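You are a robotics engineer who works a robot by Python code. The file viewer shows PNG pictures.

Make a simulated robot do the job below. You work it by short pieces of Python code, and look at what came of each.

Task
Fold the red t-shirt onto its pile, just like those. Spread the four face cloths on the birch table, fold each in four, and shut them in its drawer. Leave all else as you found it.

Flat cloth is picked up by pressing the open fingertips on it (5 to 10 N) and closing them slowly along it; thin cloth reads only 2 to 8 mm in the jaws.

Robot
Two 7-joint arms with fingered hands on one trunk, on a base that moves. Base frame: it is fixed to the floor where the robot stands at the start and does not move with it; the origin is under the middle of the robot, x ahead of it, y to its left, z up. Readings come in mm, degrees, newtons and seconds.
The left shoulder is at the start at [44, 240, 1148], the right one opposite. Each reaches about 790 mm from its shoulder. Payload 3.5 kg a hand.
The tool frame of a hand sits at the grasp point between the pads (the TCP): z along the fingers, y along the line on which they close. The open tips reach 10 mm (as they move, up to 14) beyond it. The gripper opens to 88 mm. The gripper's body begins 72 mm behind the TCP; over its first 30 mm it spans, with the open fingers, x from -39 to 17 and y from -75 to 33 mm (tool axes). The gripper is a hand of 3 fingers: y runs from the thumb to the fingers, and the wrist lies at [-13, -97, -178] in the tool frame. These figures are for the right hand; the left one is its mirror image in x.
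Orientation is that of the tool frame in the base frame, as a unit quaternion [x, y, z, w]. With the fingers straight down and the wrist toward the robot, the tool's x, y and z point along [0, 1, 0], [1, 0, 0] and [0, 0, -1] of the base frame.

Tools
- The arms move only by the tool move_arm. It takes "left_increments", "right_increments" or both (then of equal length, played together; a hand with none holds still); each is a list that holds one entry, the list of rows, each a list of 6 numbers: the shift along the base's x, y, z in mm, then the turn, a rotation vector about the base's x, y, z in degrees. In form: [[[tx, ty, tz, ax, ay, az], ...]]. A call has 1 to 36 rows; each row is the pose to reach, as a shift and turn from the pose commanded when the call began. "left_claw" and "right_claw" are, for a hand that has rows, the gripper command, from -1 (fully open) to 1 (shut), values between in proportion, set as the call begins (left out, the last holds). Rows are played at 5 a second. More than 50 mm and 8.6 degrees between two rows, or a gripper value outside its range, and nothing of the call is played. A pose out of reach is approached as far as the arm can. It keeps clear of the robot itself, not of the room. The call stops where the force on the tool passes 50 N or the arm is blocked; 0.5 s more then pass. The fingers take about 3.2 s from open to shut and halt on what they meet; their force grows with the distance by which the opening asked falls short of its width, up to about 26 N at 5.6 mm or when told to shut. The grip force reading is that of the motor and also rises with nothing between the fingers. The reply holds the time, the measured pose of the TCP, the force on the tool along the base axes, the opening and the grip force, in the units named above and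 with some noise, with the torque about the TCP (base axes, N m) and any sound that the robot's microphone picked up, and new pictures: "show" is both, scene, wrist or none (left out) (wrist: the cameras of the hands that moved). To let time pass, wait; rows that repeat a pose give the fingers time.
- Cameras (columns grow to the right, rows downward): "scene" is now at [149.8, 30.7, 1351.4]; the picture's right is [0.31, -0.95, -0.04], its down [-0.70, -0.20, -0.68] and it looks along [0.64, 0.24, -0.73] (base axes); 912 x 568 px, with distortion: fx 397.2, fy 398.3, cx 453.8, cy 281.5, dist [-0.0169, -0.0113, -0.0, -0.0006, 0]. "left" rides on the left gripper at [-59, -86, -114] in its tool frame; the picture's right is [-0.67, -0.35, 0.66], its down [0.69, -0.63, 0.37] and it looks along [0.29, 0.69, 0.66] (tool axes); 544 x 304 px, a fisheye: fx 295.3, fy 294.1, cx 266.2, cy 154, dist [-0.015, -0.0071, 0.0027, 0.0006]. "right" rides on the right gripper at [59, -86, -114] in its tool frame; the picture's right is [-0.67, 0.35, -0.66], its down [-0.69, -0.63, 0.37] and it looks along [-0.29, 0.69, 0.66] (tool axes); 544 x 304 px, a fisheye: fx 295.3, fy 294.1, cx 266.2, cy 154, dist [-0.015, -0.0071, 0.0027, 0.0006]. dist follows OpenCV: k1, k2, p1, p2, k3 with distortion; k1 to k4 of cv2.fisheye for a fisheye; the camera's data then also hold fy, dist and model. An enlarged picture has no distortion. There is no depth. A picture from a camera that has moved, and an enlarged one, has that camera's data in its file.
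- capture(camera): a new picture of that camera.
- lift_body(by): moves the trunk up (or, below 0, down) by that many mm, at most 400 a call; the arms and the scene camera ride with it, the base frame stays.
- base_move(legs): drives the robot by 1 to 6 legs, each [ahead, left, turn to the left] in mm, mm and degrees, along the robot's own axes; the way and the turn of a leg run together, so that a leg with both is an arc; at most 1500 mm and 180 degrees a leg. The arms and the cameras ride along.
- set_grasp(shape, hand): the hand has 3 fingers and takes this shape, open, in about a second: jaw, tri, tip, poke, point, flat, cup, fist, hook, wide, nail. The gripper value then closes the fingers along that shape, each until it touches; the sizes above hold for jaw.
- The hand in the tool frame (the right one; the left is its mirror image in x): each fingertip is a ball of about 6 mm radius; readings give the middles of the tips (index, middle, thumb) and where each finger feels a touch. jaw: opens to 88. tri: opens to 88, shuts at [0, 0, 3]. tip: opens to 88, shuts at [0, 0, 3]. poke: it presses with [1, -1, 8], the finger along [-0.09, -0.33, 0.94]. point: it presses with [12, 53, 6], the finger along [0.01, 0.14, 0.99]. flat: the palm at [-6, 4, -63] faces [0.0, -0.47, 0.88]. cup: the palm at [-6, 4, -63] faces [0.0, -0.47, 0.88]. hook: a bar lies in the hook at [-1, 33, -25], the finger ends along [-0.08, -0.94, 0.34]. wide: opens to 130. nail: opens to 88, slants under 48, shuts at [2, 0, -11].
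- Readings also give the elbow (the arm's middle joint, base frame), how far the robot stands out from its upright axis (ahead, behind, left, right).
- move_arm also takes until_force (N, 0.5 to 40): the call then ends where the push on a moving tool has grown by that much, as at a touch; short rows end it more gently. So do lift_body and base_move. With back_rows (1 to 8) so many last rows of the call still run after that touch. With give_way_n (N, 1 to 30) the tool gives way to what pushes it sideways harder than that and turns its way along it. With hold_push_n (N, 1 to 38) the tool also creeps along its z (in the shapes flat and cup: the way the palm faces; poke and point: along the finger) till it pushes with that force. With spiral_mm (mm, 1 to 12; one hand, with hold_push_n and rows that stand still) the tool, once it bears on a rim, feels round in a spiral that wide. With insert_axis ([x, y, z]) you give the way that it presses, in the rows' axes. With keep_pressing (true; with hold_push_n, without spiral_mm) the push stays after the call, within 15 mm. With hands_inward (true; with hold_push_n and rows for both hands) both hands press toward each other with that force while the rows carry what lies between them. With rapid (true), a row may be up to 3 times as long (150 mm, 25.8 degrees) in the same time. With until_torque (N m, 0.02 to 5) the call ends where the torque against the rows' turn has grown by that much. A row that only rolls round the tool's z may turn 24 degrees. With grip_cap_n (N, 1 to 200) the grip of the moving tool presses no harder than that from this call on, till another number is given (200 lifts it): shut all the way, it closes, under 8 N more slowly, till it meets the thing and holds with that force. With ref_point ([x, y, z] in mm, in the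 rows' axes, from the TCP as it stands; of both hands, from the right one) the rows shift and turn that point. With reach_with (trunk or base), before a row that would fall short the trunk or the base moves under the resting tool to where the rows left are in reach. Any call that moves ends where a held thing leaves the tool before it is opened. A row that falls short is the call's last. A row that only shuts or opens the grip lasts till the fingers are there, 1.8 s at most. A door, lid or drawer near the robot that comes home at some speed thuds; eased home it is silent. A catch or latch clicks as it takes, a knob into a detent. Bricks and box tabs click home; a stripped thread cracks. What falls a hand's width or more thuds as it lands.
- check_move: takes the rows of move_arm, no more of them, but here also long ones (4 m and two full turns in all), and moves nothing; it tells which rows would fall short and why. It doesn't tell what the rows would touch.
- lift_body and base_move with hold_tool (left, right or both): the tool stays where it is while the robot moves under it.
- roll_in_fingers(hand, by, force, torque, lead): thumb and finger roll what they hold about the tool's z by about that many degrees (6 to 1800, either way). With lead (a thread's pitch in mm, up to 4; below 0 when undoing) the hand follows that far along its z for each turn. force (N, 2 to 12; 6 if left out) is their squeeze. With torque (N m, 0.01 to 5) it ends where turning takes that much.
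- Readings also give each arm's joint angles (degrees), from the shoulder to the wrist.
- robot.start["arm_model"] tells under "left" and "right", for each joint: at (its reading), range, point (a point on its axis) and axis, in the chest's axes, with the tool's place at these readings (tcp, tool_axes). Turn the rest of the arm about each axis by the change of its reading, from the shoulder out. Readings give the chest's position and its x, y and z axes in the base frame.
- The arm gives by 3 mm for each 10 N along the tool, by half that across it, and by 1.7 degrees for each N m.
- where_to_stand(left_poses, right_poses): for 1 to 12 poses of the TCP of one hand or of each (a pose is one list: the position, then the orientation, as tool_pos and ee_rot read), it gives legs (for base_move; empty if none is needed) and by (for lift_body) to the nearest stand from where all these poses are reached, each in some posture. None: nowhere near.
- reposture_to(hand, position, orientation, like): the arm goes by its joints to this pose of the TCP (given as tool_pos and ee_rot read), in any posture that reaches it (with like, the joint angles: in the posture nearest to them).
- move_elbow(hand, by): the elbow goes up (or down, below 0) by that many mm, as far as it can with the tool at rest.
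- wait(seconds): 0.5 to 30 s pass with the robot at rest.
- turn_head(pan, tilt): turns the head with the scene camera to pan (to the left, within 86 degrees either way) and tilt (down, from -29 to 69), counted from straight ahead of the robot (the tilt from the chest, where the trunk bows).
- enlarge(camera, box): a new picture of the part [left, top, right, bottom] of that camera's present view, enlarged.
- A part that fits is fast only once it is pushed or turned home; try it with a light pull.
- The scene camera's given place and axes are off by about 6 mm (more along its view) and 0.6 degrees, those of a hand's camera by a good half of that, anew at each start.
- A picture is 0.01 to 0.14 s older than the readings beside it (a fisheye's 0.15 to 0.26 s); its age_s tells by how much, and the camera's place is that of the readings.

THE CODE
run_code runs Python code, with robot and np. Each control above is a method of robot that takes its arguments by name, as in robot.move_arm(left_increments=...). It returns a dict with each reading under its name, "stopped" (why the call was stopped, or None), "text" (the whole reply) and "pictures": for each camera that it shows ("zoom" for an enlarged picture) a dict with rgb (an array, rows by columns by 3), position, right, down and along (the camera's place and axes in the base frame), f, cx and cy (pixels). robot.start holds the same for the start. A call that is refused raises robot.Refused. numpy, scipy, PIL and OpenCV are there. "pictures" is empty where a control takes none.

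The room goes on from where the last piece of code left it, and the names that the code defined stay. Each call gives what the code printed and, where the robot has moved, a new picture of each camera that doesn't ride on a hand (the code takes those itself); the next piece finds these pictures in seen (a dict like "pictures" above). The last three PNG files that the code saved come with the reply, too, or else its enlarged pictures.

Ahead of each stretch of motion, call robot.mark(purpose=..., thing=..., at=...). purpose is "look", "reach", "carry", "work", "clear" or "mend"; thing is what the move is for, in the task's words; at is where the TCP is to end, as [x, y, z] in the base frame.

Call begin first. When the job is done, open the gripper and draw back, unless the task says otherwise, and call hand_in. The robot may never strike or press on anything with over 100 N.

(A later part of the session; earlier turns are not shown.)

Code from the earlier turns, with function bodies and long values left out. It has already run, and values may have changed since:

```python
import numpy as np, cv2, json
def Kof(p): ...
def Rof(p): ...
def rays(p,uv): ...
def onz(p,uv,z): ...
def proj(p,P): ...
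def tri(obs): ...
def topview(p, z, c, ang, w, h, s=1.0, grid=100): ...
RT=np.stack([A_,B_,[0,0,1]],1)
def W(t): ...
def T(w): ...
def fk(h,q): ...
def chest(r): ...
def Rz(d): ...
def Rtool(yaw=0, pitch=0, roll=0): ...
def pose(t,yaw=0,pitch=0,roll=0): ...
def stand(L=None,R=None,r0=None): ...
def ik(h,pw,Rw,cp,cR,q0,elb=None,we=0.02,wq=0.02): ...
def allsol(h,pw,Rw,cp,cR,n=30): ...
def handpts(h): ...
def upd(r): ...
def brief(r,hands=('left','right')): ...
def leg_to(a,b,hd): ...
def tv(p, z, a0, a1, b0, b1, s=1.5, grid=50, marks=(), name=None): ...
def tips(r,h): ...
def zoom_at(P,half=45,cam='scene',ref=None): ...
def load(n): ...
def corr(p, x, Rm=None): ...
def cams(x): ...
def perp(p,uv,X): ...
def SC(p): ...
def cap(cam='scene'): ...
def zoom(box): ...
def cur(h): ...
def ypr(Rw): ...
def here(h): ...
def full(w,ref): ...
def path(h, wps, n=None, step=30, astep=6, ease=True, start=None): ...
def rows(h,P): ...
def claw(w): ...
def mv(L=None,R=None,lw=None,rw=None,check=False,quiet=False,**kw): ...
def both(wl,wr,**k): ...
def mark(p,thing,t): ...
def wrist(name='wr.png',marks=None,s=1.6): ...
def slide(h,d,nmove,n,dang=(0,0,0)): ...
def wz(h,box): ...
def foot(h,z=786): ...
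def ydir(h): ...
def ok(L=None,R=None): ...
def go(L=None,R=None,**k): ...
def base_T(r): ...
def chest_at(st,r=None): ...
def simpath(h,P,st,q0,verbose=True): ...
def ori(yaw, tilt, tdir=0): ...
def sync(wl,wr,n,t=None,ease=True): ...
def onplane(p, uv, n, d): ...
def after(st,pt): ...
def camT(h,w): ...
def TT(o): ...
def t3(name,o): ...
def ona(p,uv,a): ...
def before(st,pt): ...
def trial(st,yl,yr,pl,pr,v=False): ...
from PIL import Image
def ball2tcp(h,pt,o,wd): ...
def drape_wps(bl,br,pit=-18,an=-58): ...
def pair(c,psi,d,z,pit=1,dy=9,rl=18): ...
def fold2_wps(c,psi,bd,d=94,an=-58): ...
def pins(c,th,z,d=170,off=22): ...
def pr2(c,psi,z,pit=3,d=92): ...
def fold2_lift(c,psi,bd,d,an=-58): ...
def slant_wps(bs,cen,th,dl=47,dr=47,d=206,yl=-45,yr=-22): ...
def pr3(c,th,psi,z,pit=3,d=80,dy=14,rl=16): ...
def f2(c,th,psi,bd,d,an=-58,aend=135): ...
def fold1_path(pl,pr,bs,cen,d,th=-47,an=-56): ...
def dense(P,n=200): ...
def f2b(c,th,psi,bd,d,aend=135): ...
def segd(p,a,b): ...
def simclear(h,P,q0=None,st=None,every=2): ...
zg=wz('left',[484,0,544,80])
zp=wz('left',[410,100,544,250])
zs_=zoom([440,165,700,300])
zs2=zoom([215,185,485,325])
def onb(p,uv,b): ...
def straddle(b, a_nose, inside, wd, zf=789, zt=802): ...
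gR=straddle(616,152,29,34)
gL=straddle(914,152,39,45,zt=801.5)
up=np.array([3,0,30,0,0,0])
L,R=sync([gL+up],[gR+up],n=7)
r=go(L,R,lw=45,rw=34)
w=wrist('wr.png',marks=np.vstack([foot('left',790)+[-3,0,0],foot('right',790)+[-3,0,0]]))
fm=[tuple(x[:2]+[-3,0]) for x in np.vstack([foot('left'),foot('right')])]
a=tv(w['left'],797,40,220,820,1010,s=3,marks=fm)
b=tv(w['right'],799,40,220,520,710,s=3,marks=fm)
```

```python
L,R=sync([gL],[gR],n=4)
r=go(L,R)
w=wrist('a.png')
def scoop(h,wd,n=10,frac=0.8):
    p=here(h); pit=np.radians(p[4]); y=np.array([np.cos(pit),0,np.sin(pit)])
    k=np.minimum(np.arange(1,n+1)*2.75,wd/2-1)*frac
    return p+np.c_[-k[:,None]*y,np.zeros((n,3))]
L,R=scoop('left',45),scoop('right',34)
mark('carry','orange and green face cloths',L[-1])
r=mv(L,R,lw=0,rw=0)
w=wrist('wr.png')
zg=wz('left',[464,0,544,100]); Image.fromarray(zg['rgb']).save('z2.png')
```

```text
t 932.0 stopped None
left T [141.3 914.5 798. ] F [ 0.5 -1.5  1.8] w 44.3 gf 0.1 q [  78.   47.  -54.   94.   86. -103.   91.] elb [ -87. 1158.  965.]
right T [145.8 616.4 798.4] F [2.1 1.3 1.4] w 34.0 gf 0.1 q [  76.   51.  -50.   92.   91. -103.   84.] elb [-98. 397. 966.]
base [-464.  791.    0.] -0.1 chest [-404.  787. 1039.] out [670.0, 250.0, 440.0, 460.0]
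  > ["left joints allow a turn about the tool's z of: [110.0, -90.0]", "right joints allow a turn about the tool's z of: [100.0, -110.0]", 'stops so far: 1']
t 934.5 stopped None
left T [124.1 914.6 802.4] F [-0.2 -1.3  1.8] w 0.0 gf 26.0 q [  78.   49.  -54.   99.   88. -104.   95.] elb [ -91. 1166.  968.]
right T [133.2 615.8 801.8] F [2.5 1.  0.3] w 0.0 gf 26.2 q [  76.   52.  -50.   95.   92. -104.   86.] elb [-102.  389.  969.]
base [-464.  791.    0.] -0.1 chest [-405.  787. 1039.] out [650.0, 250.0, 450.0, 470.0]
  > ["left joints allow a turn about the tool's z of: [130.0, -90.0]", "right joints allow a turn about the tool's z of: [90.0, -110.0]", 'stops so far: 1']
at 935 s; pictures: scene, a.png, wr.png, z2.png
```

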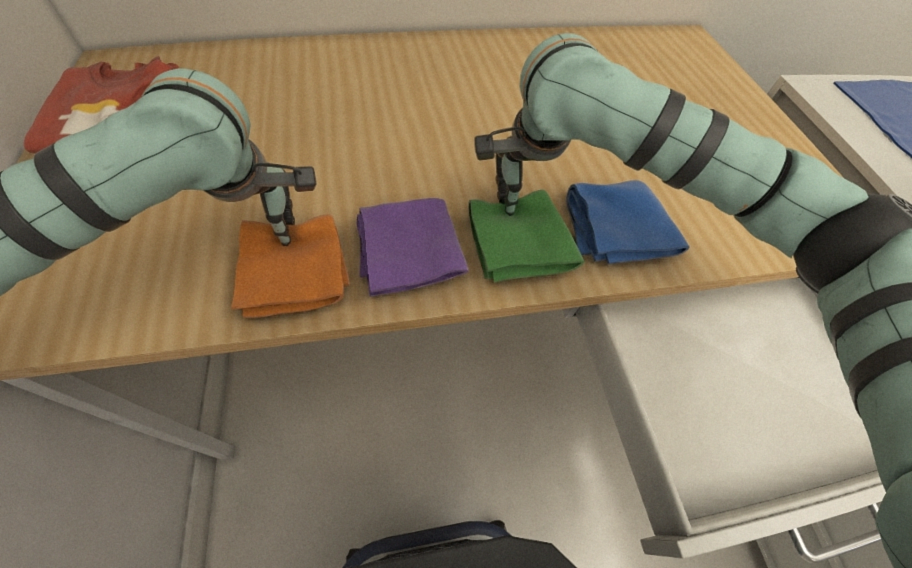

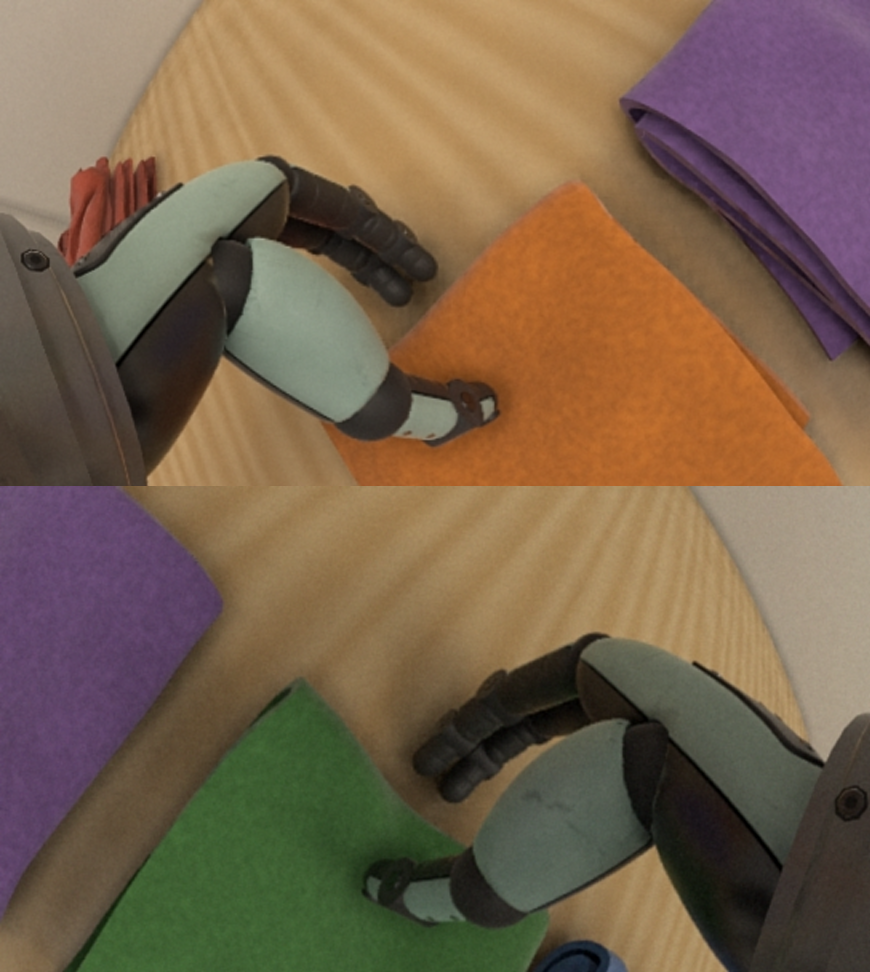

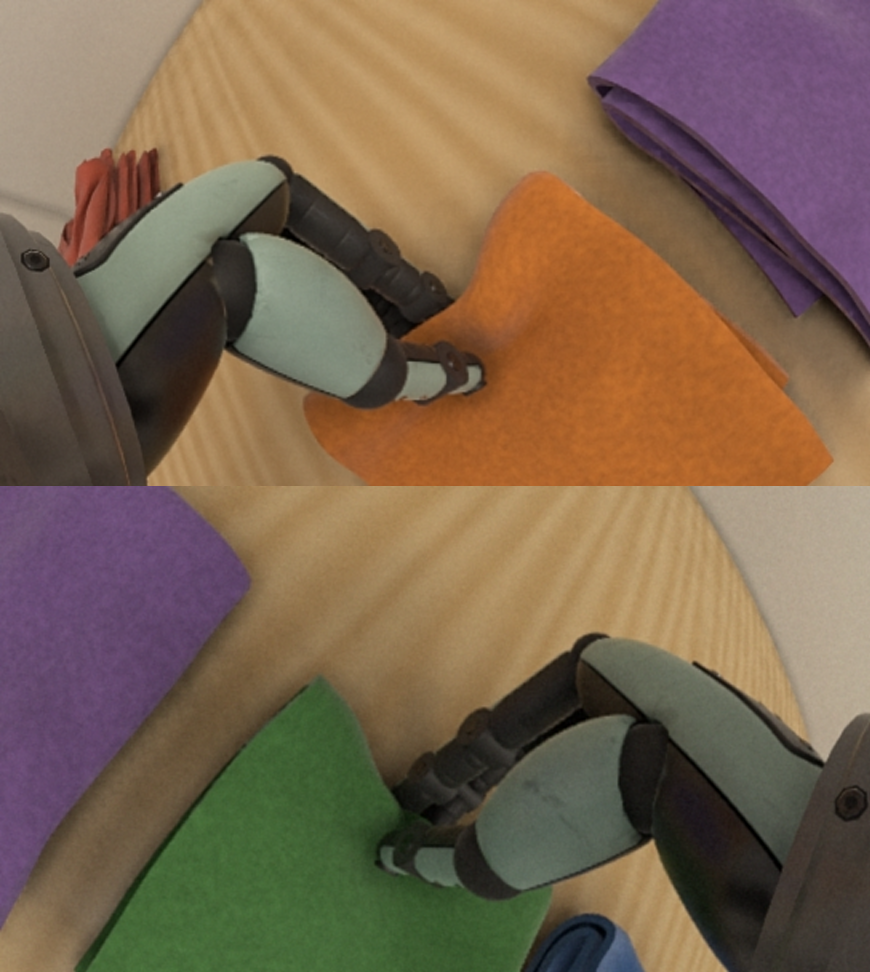

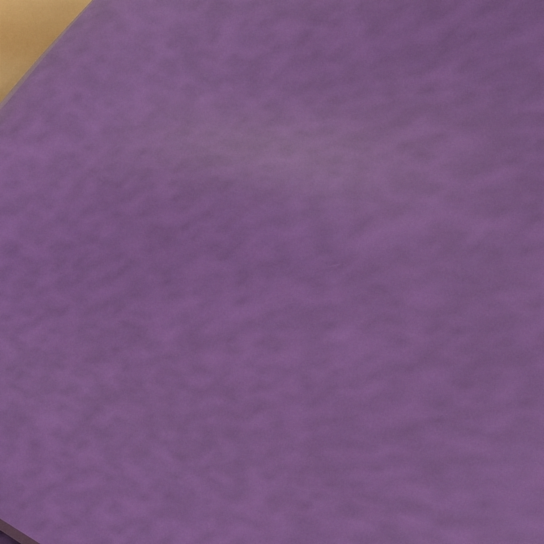

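```python
zA=zoom([440,165,700,300]); zB=zoom([215,185,485,325])
Image.fromarray(zA['rgb']).save('z.png'); Image.fromarray(zB['rgb']).save('z3.png')
i=np.hstack([tv(zs2,792,-20,170,820,1000,s=2),tv(zB,792,-20,170,820,1000,s=2),tv(zs_,792,-20,170,520,700,s=2),tv(zA,792,-20,170,520,700,s=2)]); Image.fromarray(cv2.resize(i,None,fx=0.88,fy=0.88)).save('tv.png')
```

```text
at 935 s; pictures: z.png, z3.png, tv.png
```

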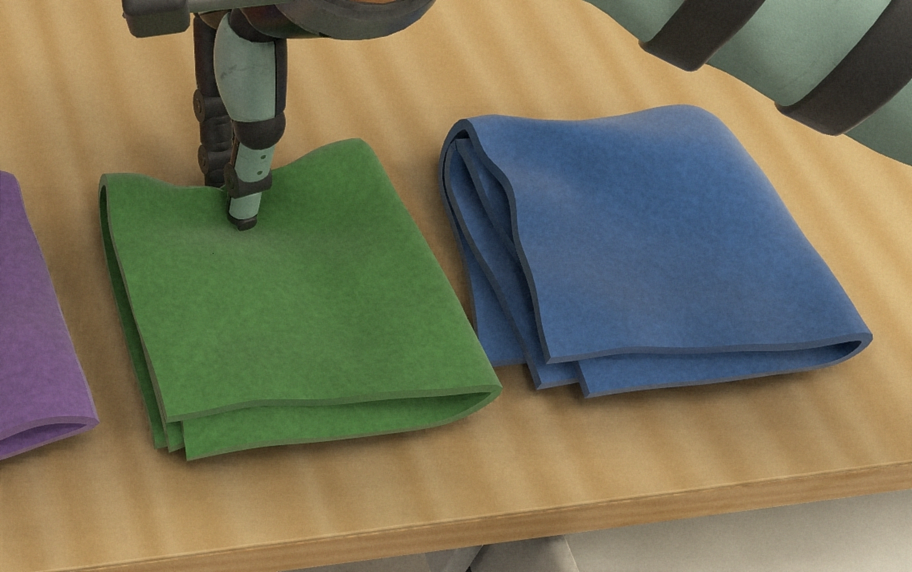

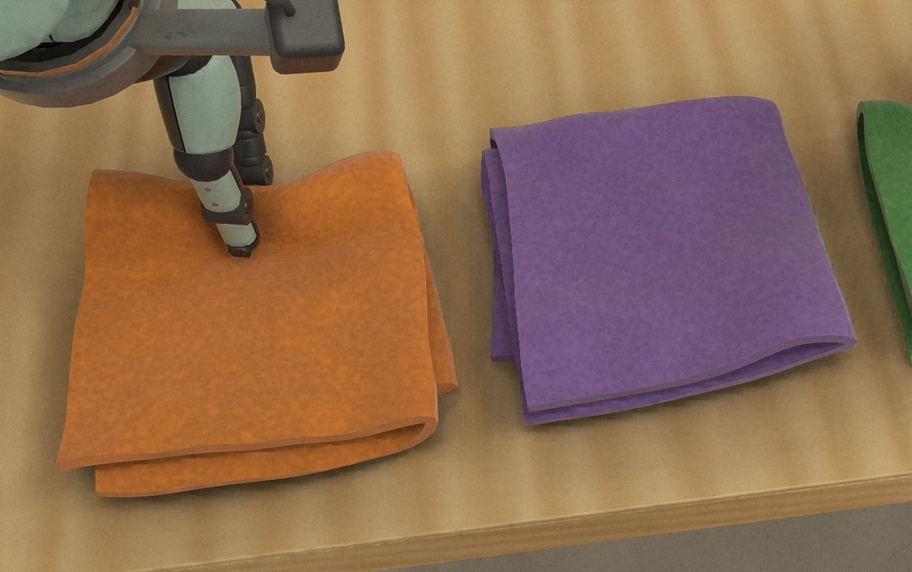

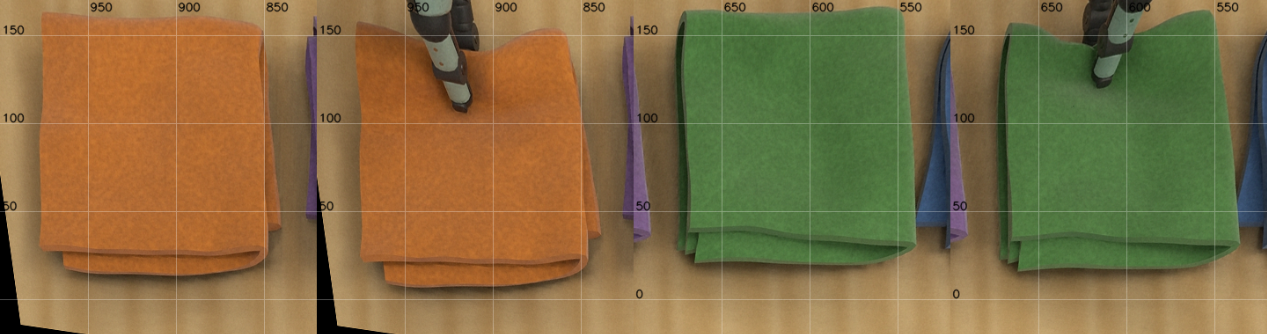

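```python
pl=here('left');pr=here('right')
L,R=sync([[pl[0]-10,pl[1],855,0,-16,0]],[[pr[0]-10,pr[1],855,0,-18,0]],n=6)
r=go(L,R)
zA=zoom([420,125,700,300]); zB=zoom([195,150,485,325])
Image.fromarray(zA['rgb']).save('z.png'); Image.fromarray(zB['rgb']).save('z3.png'); w=wrist('wr.png')
```

```text
t 936.9 stopped None
left T [114.4 914.  854.1] F [-0.5 -1.3 -1.2] w 0.0 gf 25.9 q [  85.   51.  -54.  100.  101. -111.   98.] elb [ -84. 1168. 1004.]
right T [123.7 617.1 853.7] F [ 2.7  0.3 -1.1] w 0.0 gf 26.4 q [  82.   56.  -51.   97.  103. -111.   91.] elb [ -97.  386. 1003.]
base [-464.  791.    0.] -0.1 chest [-404.  787. 1039.] out [640.0, 250.0, 450.0, 470.0]
  > ["left joints allow a turn about the tool's z of: [120.0, -90.0]", "right joints allow a turn about the tool's z of: [90.0, -110.0]", 'stops so far: 1']
at 937 s; pictures: scene, z.png, z3.png, wr.png
```

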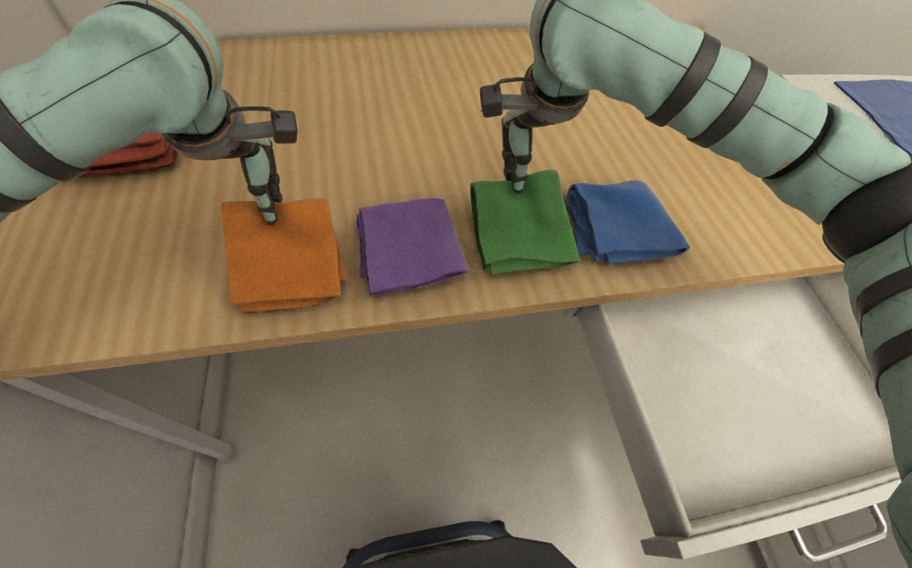

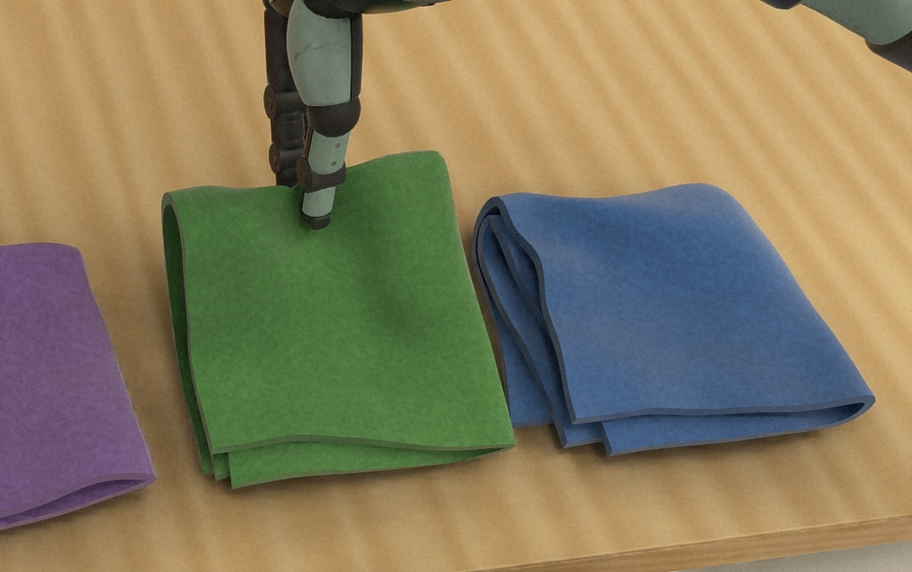

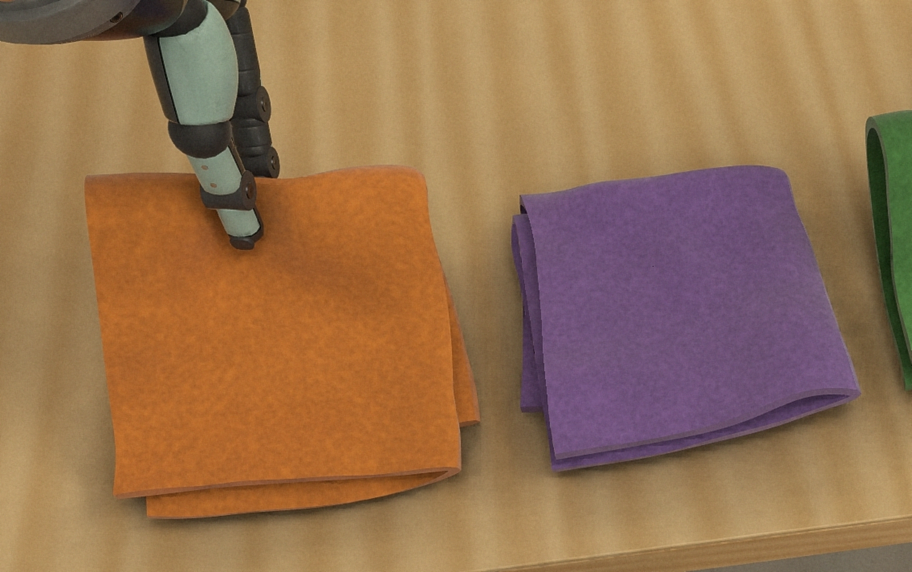

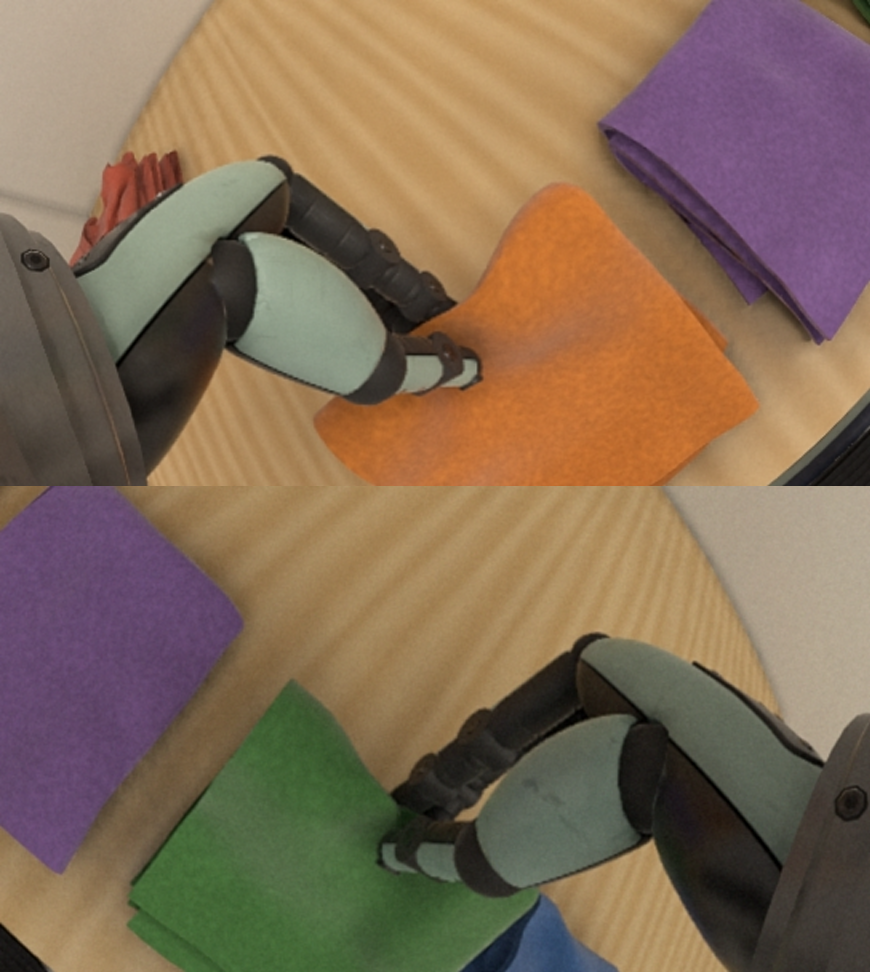

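```python
pl=here('left');pr=here('right')
L,R=sync([[pl[0]-25,pl[1],900,0,-20,0],[60,895,935,0,-24,-3]],[[pr[0]-25,pr[1]+3,900,0,-20,0],[60,640,935,0,-24,3]],n=8)
r=go(L,R)
c=cap(); u=proj(c,W([[50,895,880],[50,640,880]])); print(u)
zB=zoom([u[0,0]-120,u[0,1]-90,u[0,0]+120,u[0,1]+90]); zA=zoom([u[1,0]-120,u[1,1]-90,u[1,0]+120,u[1,1]+90])
Image.fromarray(zA['rgb']).save('z.png'); Image.fromarray(zB['rgb']).save('z3.png'); w=wrist('wr.png')
```

```text
t 939.0 stopped None
left T [ 59.5 894.6 934.4] F [-0.4 -0.9 -1.1] w 0.0 gf 26.3 q [  98.   56.  -57.  103.  126. -119.  110.] elb [ -82. 1168. 1069.]
right T [ 60.2 639.4 935.4] F [ 3.1  1.3 -1.5] w 0.0 gf 25.8 q [  94.   62.  -53.  106.  126. -119.  106.] elb [-101.  377. 1064.]
base [-464.  791.    0.] -0.1 chest [-404.  787. 1039.] out [590.0, 250.0, 450.0, 480.0]
  > ["left joints allow a turn about the tool's z of: [100.0, -70.0]", "right joints allow a turn about the tool's z of: [70.0, -90.0]", 'stops so far: 1']
[[278.59649347 235.89159461]
 [516.69000792 212.69033753]]
at 940 s; pictures: scene, z.png, z3.png, wr.png
```

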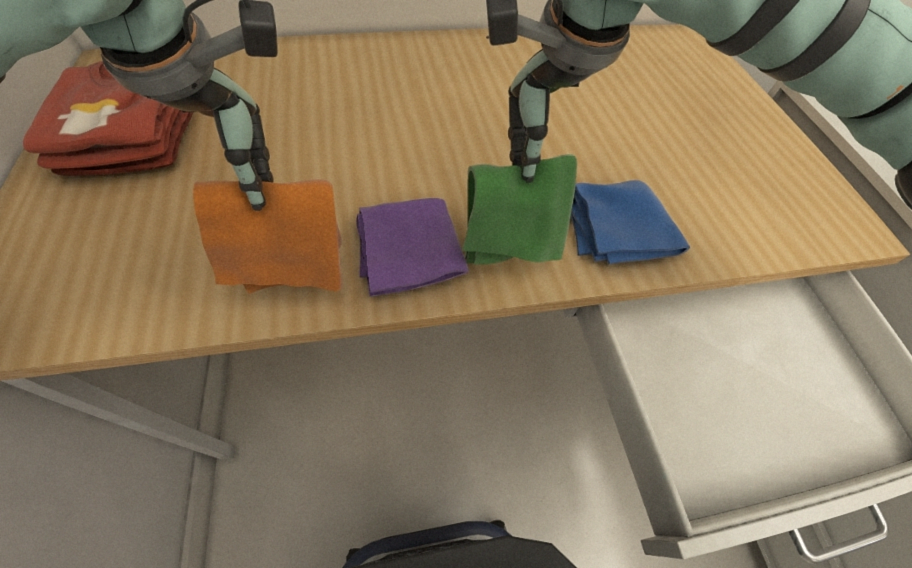

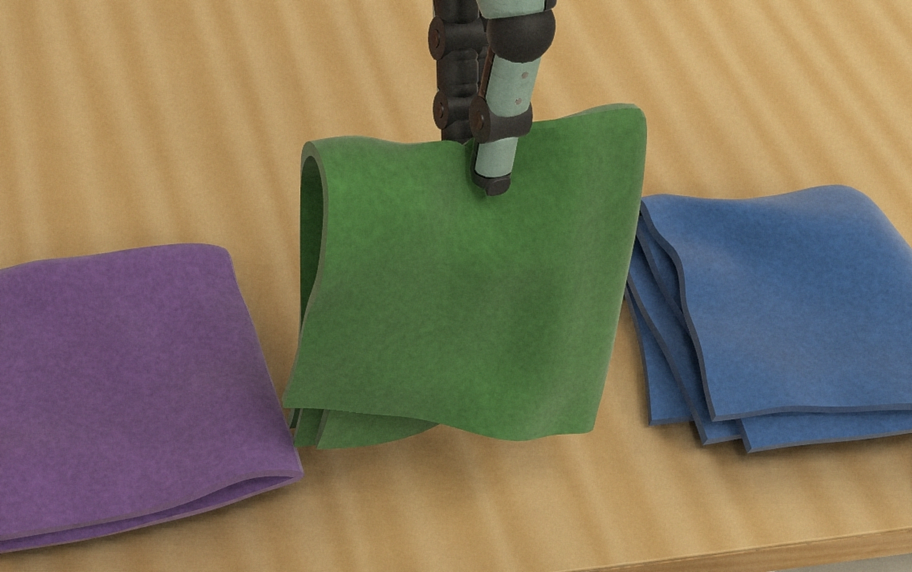

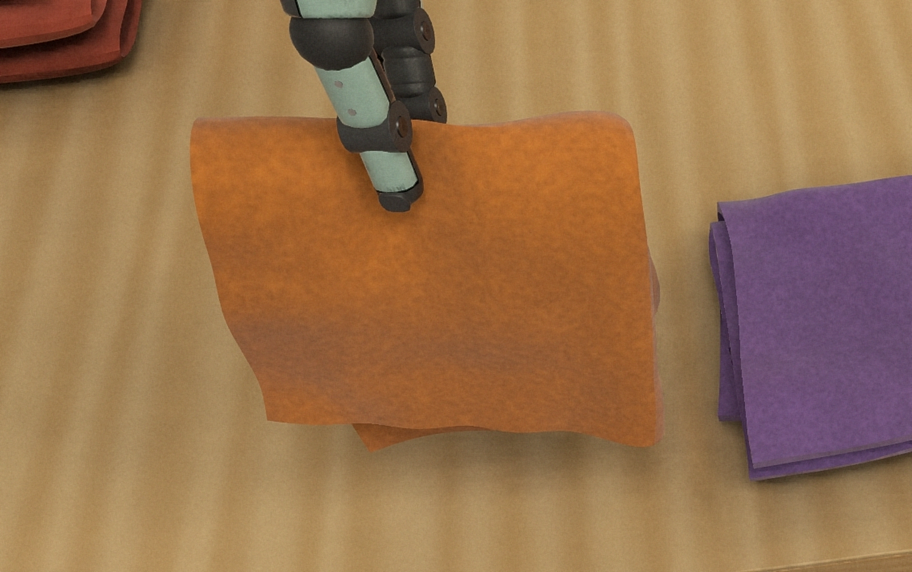

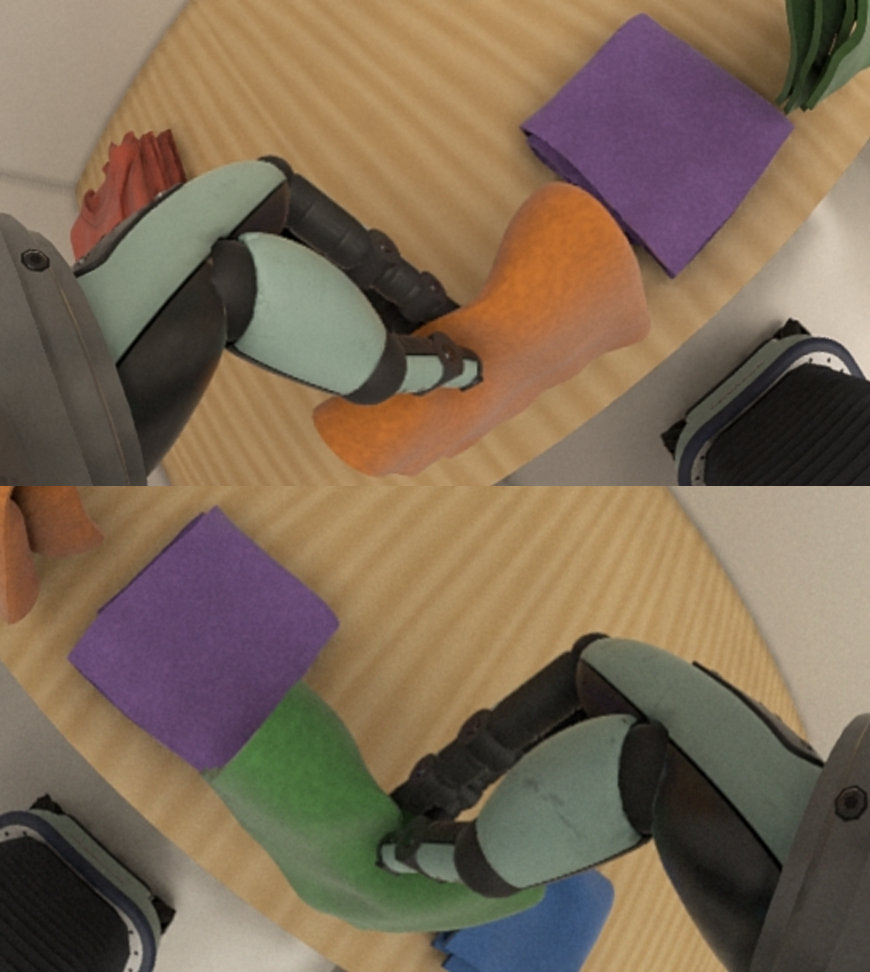

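```python
stL=np.array([-748,512,0.])
def lay_wps(b,s,aend=-125,zend=703,ro=10):
    r_=-s*ro
    return [[-345,b,905,0,-26,r_*0.6],[-372,b,850,0,-28,r_*0.6],[-368,b,805,0,-28,r_*0.7],[-305,b,783,0,-26,r_],[-245,b,765,0,-24,r_],[-190,b,zend+25,0,-21,r_],[aend-25,b,zend+5,0,-19,r_],[aend,b,zend,0,-18,r_]]
for h,b_,s,ro in (('left',412,1,8),('right',215,-1,0)):
    p=here(h); p0=np.r_[after(stL,p[:3]),p[3:]]
    P=path(h,lay_wps(b_,s,ro=ro),n=24,start=p0); simclear(h,P,None,stL,every=2)
zB2=zoom([u[0,0]-120,u[0,1]-90,u[0,0]+120,u[0,1]+90]); zr=wz('right',[0,0,120,120]); Image.fromarray(np.hstack([cv2.resize(zB2['rgb'],None,fx=544/572,fy=544/572)[:544],zr['rgb']])).save('z3.png')
```

```text
left [-233.  595.  934.    0.  -24.   -3.] 0.0 [  99.   53.  -58.  104.  125. -119.  113.] elb [-358.  875. 1069.] wr [-248.  617. 1135.] bot 785
left [-253.  544.  933.    0.  -24.   -3.] 0.0 [ 103.   47.  -61.  104.  125. -118.  120.] elb [-343.  839. 1076.] wr [-268.  567. 1134.] bot 744
left [-277.  489.  929.    0.  -25.   -4.] 0.0 [ 107.   39.  -64.  103.  124. -117.  127.] elb [-332.  795. 1082.] wr [-291.  515. 1130.] bot 704
left [-304.  443.  923.    0.  -25.   -4.] 0.0 [ 109.   32.  -66.  101.  124. -115.  133.] elb [-328.  754. 1085.] wr [-317.  469. 1123.] bot 674
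left [-332.  415.  912.    0.  -26.   -5.] 0.0 [ 111.   27.  -68.  102.  123. -114.  138.] elb [-327.  728. 1084.] wr [-343.  443. 1112.] bot 663
left [-364.  412.  878.    0.  -27.   -5.] 0.0 [ 108.   25.  -70.  107.  119. -111.  143.] elb [-326.  723. 1065.] wr [-369.  439. 1079.] bot 675
left [-369.  412.  810.    0.  -28.   -5.] 0.0 [  99.   23.  -74.  107.  108. -108.  142.] elb [-328.  725. 1011.] wr [-372.  441. 1011.] bot 677
left [-318.  412.  787.    0.  -26.   -8.] 0.0 [  93.   23.  -72.  100.  100. -104.  132.] elb [-332.  736.  984.] wr [-327.  449.  986.] bot 661
left [-259.  412.  770.    0.  -25.   -8.] 0.0 [  91.   21.  -70.   88.   95. -100.  119.] elb [-335.  730.  971.] wr [-275.  449.  969.] bot 638
left [-213.  412.  744.    0.  -22.   -8.] 0.0 [ 89.  18. -69.  76.  88. -94. 108.] elb [-339.  717.  957.] wr [-236.  449.  942.] bot 623
left [-174.  412.  718.    0.  -20.   -8.] 0.0 [ 89.  14. -69.  63.  83. -87.  98.] elb [-344.  698.  948.] wr [-204.  449.  915.] bot 612
left [-139.  412.  705.    0.  -19.   -8.] 0.0 [ 90.   9. -69.  50.  81. -80.  88.] elb [-349.  674.  947.] wr [-176.  449.  901.] bot 603
left [-125.  412.  703.    0.  -18.   -8.] 0.0 [ 91.   7. -68.  43.  81. -77.  83.] elb [-352.  660.  950.] wr [-163.  449.  899.] bot 600
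right [-234.  344.  935.    0.  -24.    3.] 0.0 [  92.   65.  -52.  108.  126. -119.  105.] elb [-392.   83. 1062.] wr [-252.  323. 1136.] bot 439
right [-259.  303.  933.    0.  -24.    2.] 0.0 [  88.   73.  -49.  115.  128. -117.  102.] elb [-425.   48. 1066.] wr [-276.  284. 1134.] bot 448
right [-288.  260.  928.    0.  -24.    1.] 0.0 [  82.   83.  -45.  121.  129. -114.   97.] elb [-468.   17. 1073.] wr [-303.  245. 1130.] bot 459
right [-317.  227.  919.    0.  -25.    0.] 0.0 [  75.   93.  -42.  127.  129. -107.   90.] elb [-513.   -5. 1086.] wr [-330.  214. 1121.] bot 468
right [-347.  215.  904.    0.  -26.    0.] 0.0 [  69.  100.  -41.  132.  127. -100.   86.] elb [-546.  -13. 1101.] wr [-356.  202. 1106.] bot 481
right [-372.  215.  850.    0.  -28.    0.] 0.0 [ 61. 101. -44. 137. 117. -91.  85.] elb [-555.  -17. 1095.] wr [-374.  202. 1053.] bot 494
right [-362.  215.  799.    0.  -28.    0.] 0.0 [ 56.  95. -47. 135. 105. -87.  85.] elb [-540.  -17. 1062.] wr [-365.  202. 1002.] bot 486
right [-301.  215.  782.    0.  -26.    0.] 0.0 [ 59.  85. -49. 123. 102. -90.  81.] elb [-505.   -5. 1025.] wr [-311.  202.  984.] bot 448
right [-248.  215.  766.    0.  -24.    0.] 0.0 [ 61.  77. -50. 111.  99. -91.  76.] elb [-477.   12.  998.] wr [-264.  202.  968.] bot 418
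right [-207.  215.  739.    0.  -22.    0.] 0.0 [ 61.  70. -51. 101.  93. -88.  71.] elb [-458.   30.  972.] wr [-230.  202.  940.] bot 399
right [-170.  215.  716.    0.  -20.    0.] 0.0 [ 62.  64. -51.  91.  88. -84.  65.] elb [-441.   49.  953.] wr [-200.  202.  917.] bot 384
right [-138.  215.  705.    0.  -19.    0.] 0.0 [ 64.  59. -51.  82.  86. -82.  60.] elb [-425.   68.  942.] wr [-174.  202.  904.] bot 371
right [-125.  215.  703.    0.  -18.    0.] 0.0 [ 65.  57. -51.  78.  85. -81.  57.] elb [-418.   77.  939.] wr [-162.  202.  902.] bot 366
at 942 s; pictures: z3.png
```

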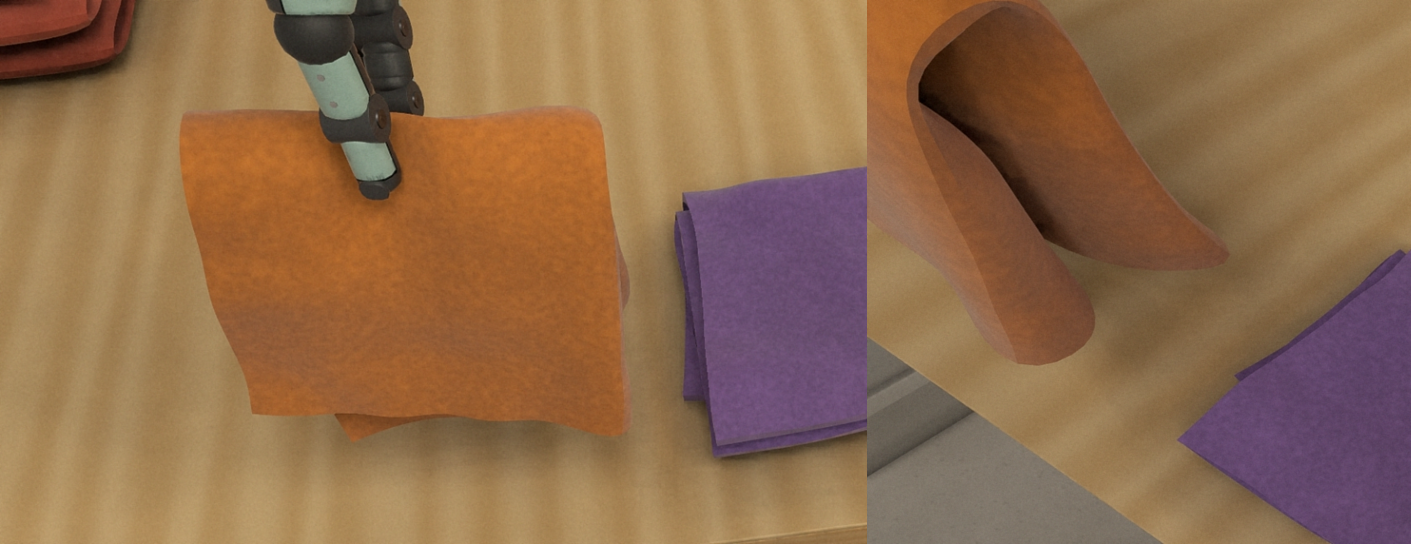

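```python
mark('carry','orange and green face cloths',[-125,412,702])
r=upd(robot.base_move(legs=[leg_to(*stL)])); brief(r,[])
def pre_wps(b,s,ro): return [[-345,b,905,0,-26,-s*ro*0.6],[-374,b,862,0,-28,-s*ro*0.6],[-374,b,820,0,-28,-s*ro*0.7]]
L,R=sync(pre_wps(412,1,8),pre_wps(215,-1,0),n=14)
r=go(L,R)
c=cap(); u=proj(c,W([[-365,412,770],[-365,215,770]])); print(u)
zB=zoom([u[0,0]-90,u[0,1]-100,u[1,0]+110,u[1,1]+90]); Image.fromarray(zB['rgb']).save('z3.png'); w=wrist('wr.png')
```

```text
t 944.6 stopped None
base [-750.  503.    0.] 0.1 chest [-693.  502. 1039.] out [580.0, 260.0, 450.0, 480.0]
t 947.8 stopped None
left T [-373.6  411.8  819.1] F [ 0.4 -0.7  0. ] w 0.0 gf 26.0 q [ 100.   24.  -73.  109.  110. -108.  143.] elb [-332.  727. 1020.]
right T [-373.3  214.6  819.7] F [ 1.5  1.7 -1.2] w 0.0 gf 26.2 q [ 56.  97. -43. 137. 110. -90.  86.] elb [-553.  -21. 1074.]
base [-750.  503.    0.] 0.1 chest [-693.  501. 1038.] out [480.0, 260.0, 300.0, 600.0]
  > ["left joints allow a turn about the tool's z of: [150.0, -50.0]", "right joints allow a turn about the tool's z of: [50.0, -90.0]", 'stops so far: 1']
[[479.07947821 362.34450475]
 [635.00809058 339.37420164]]
at 948 s; pictures: scene, z3.png, wr.png
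```

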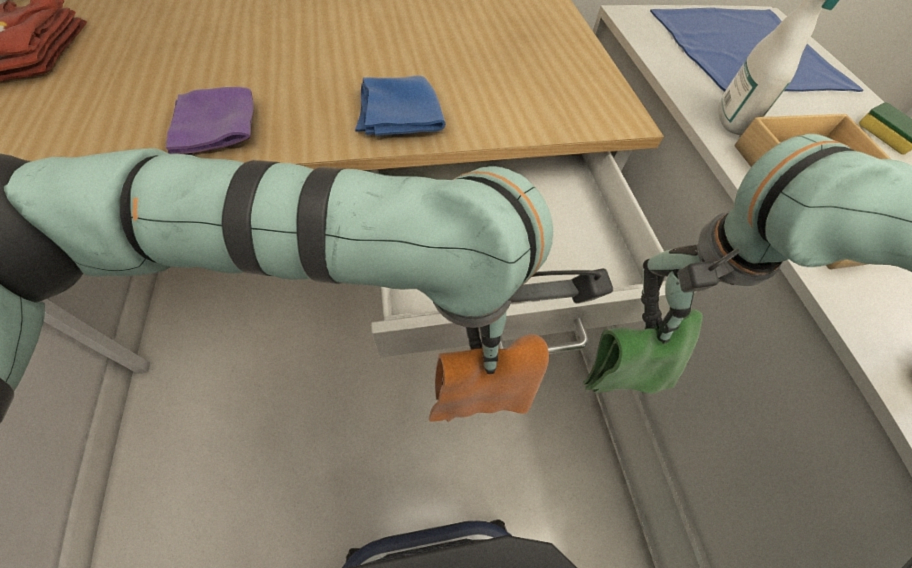

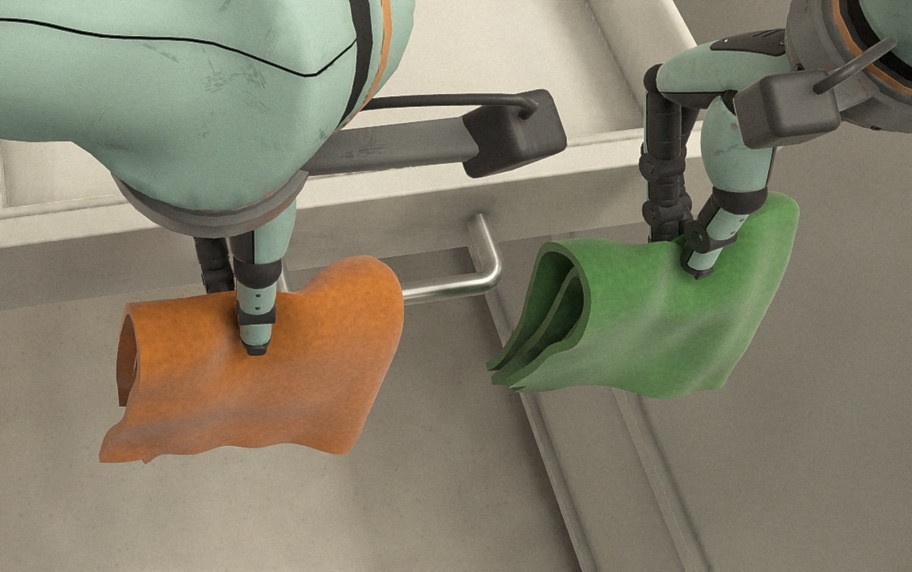

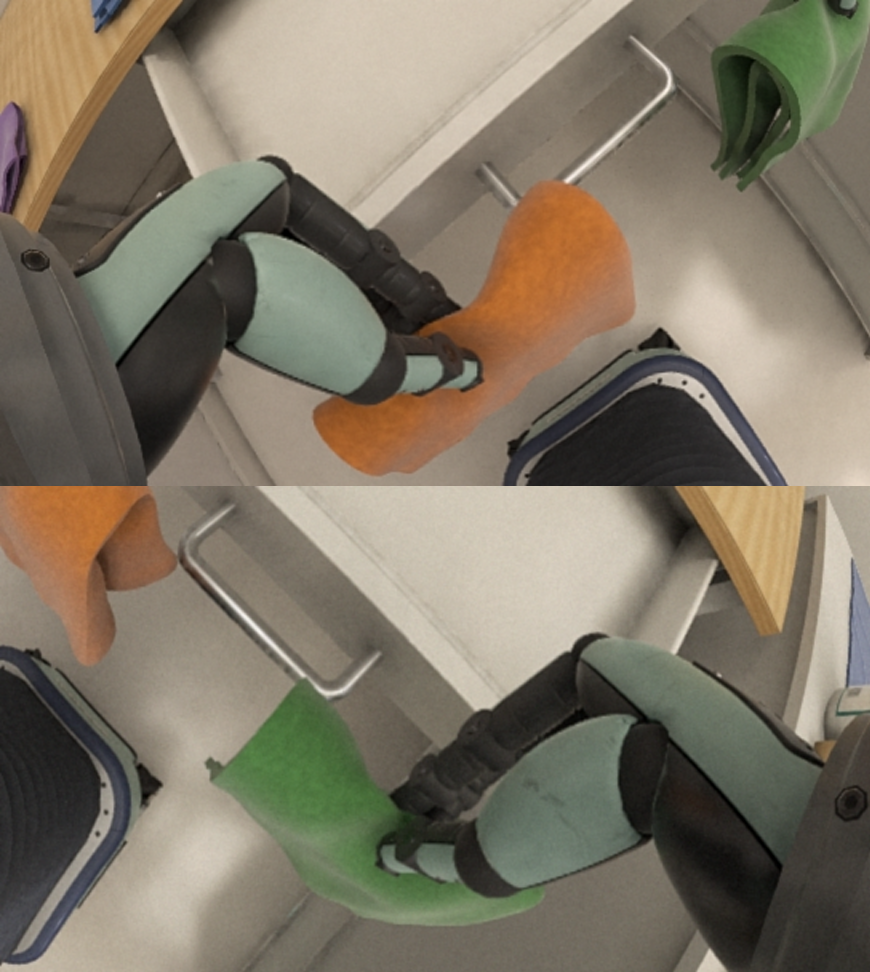

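```python
def in_wps(b,s,aend=-125,zend=703,ro=8):
    r_=-s*ro
    return [[-335,b,797,0,-27,r_],[-290,b,786,0,-26,r_],[-240,b,766,0,-24,r_],[-190,b,zend+28,0,-21,r_*0.8],[aend-25,b,zend+7,0,-18,r_*0.6],[aend,b,zend,0,-16,r_*0.5]]
L,R=sync(in_wps(412,1,ro=8),in_wps(215,-1,ro=0),n=16)
simclear('right',R,every=5)
r=go(L,R)
c=cap(); zB=zoom([380,130,700,330]); Image.fromarray(zB['rgb']).save('z3.png'); w=wrist('wr.png')
```

```text
right [-365.  215.  813.   -0.  -28.    0.] 0.0 [ 56.  94. -44. 135. 109. -91.  87.] elb [-541.  -23. 1059.] wr [-368.  201. 1016.] bot 487
right [-285.  215.  785.    0.  -26.    0.] 0.0 [ 60.  81. -47. 118. 103. -95.  81.] elb [-494.   -4. 1009.] wr [-295.  202.  987.] bot 437
right [-194.  215.  733.    0.  -21.    0.] 0.0 [ 61.  66. -48.  97.  91. -90.  69.] elb [-452.   35.  956.] wr [-220.  202.  934.] bot 393
right [-125.  215.  703.    0.  -16.    0.] 0.0 [ 64.  56. -48.  79.  82. -81.  58.] elb [-424.   73.  930.] wr [-169.  202.  901.] bot 369
t 953.5 stopped None
left T [-124.6  412.1  704.3] F [-1.7 -1.2  3. ] w 0.0 gf 25.7 q [ 91.   5. -67.  42.  78. -80.  83.] elb [-360.  649.  952.]
right T [-126.   215.5  703.9] F [0.1 1.6 3. ] w 0.0 gf 26.1 q [ 64.  56. -48.  80.  82. -82.  58.] elb [-427.   75.  934.]
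base [-750.  503.    0.] 0.1 chest [-693.  502. 1039.] out [680.0, 260.0, 310.0, 500.0]
  > ["left joints allow a turn about the tool's z of: [60.0, -20.0]", "right joints allow a turn about the tool's z of: [100.0, -70.0]", 'stops so far: 1']
at 953 s; pictures: scene, z3.png, wr.png
```

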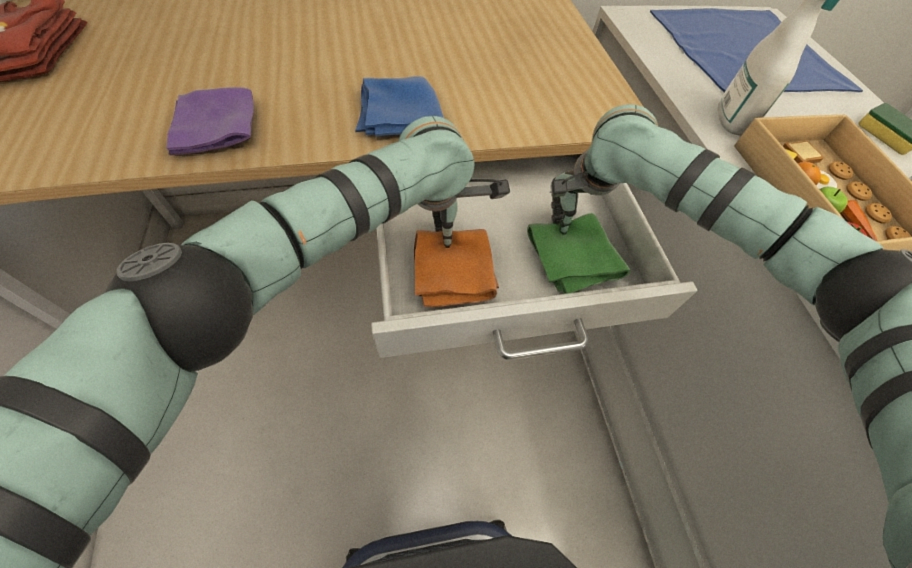

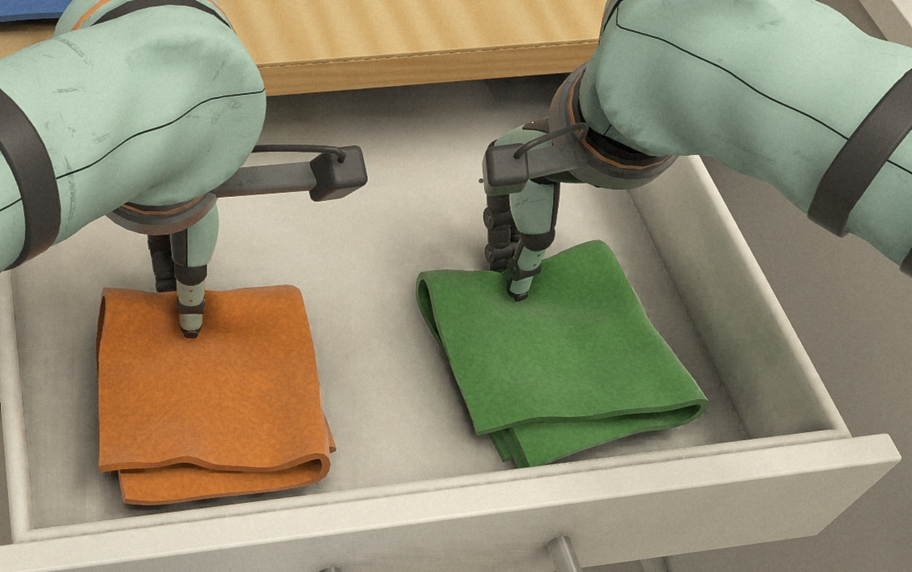

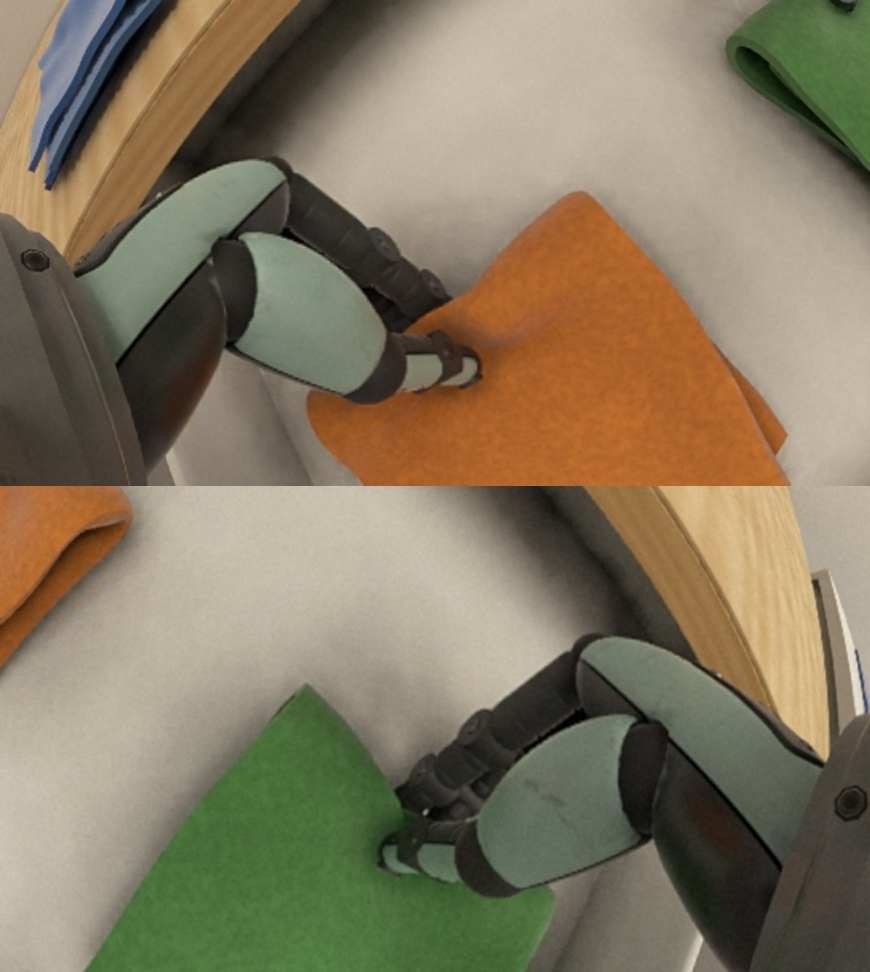

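```python
mark('clear','orange and green face cloths',[-150,470,890])
L=slide('left',[9,0,6],5,6); R=slide('right',[9,0,6],5,6)
r=go(L,R,lw=34,rw=32)
pl=here('left');pr=here('right')
wl=[[pl[0]-2,pl[1],750,0,-15,-5],[-135,440,830,0,-14,-5],[-150,485,890,0,-14,-4]]
wr=[[pr[0]-2,pr[1],750,0,-15,0],[-135,205,830,0,-14,0],[-150,185,890,0,-14,0]]
L,R=sync(wl,wr,n=10)
r=go(L,R,lw=45,rw=36)
zD=zoom([380,130,700,330]); Image.fromarray(zD['rgb']).save('z3.png'); w=wrist('wr.png')
```

```text
t 955.7 stopped None
left T [-116.   412.3  708.8] F [ 0.   0.5 -0.5] w 35.8 gf 0.1 q [ 92.   5. -67.  40.  78. -79.  81.] elb [-360.  645.  956.]
right T [-116.   215.5  708.5] F [ 1.2  1.5 -2.1] w 34.7 gf 0.1 q [ 65.  55. -48.  78.  82. -82.  57.] elb [-422.   79.  936.]
base [-750.  503.    0.] 0.1 chest [-692.  502. 1039.] out [700.0, 260.0, 310.0, 500.0]
  > ["left joints allow a turn about the tool's z of: [50.0, -10.0]", "right joints allow a turn about the tool's z of: [90.0, -70.0]", 'stops so far: 1']
t 958.8 stopped None
left T [-151.   485.4  891.2] F [ 0.6  0.3 -1. ] w 43.9 gf 0.0 q [ 100.   32.  -61.   81.  100. -107.  104.] elb [-333.  766. 1039.]
right T [-149.9  185.1  890.3] F [ 2.2  0.7 -1.8] w 37.1 gf 0.0 q [  75.   74.  -42.   94.  105. -100.   67.] elb [-449.   31. 1031.]
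base [-750.  503.    0.] 0.1 chest [-692.  502. 1039.] out [660.0, 260.0, 330.0, 540.0]
  > ["left joints allow a turn about the tool's z of: [110.0, -70.0]", "right joints allow a turn about the tool's z of: [110.0, -90.0]", 'stops so far: 1']
at 959 s; pictures: scene, z3.png, wr.png
```

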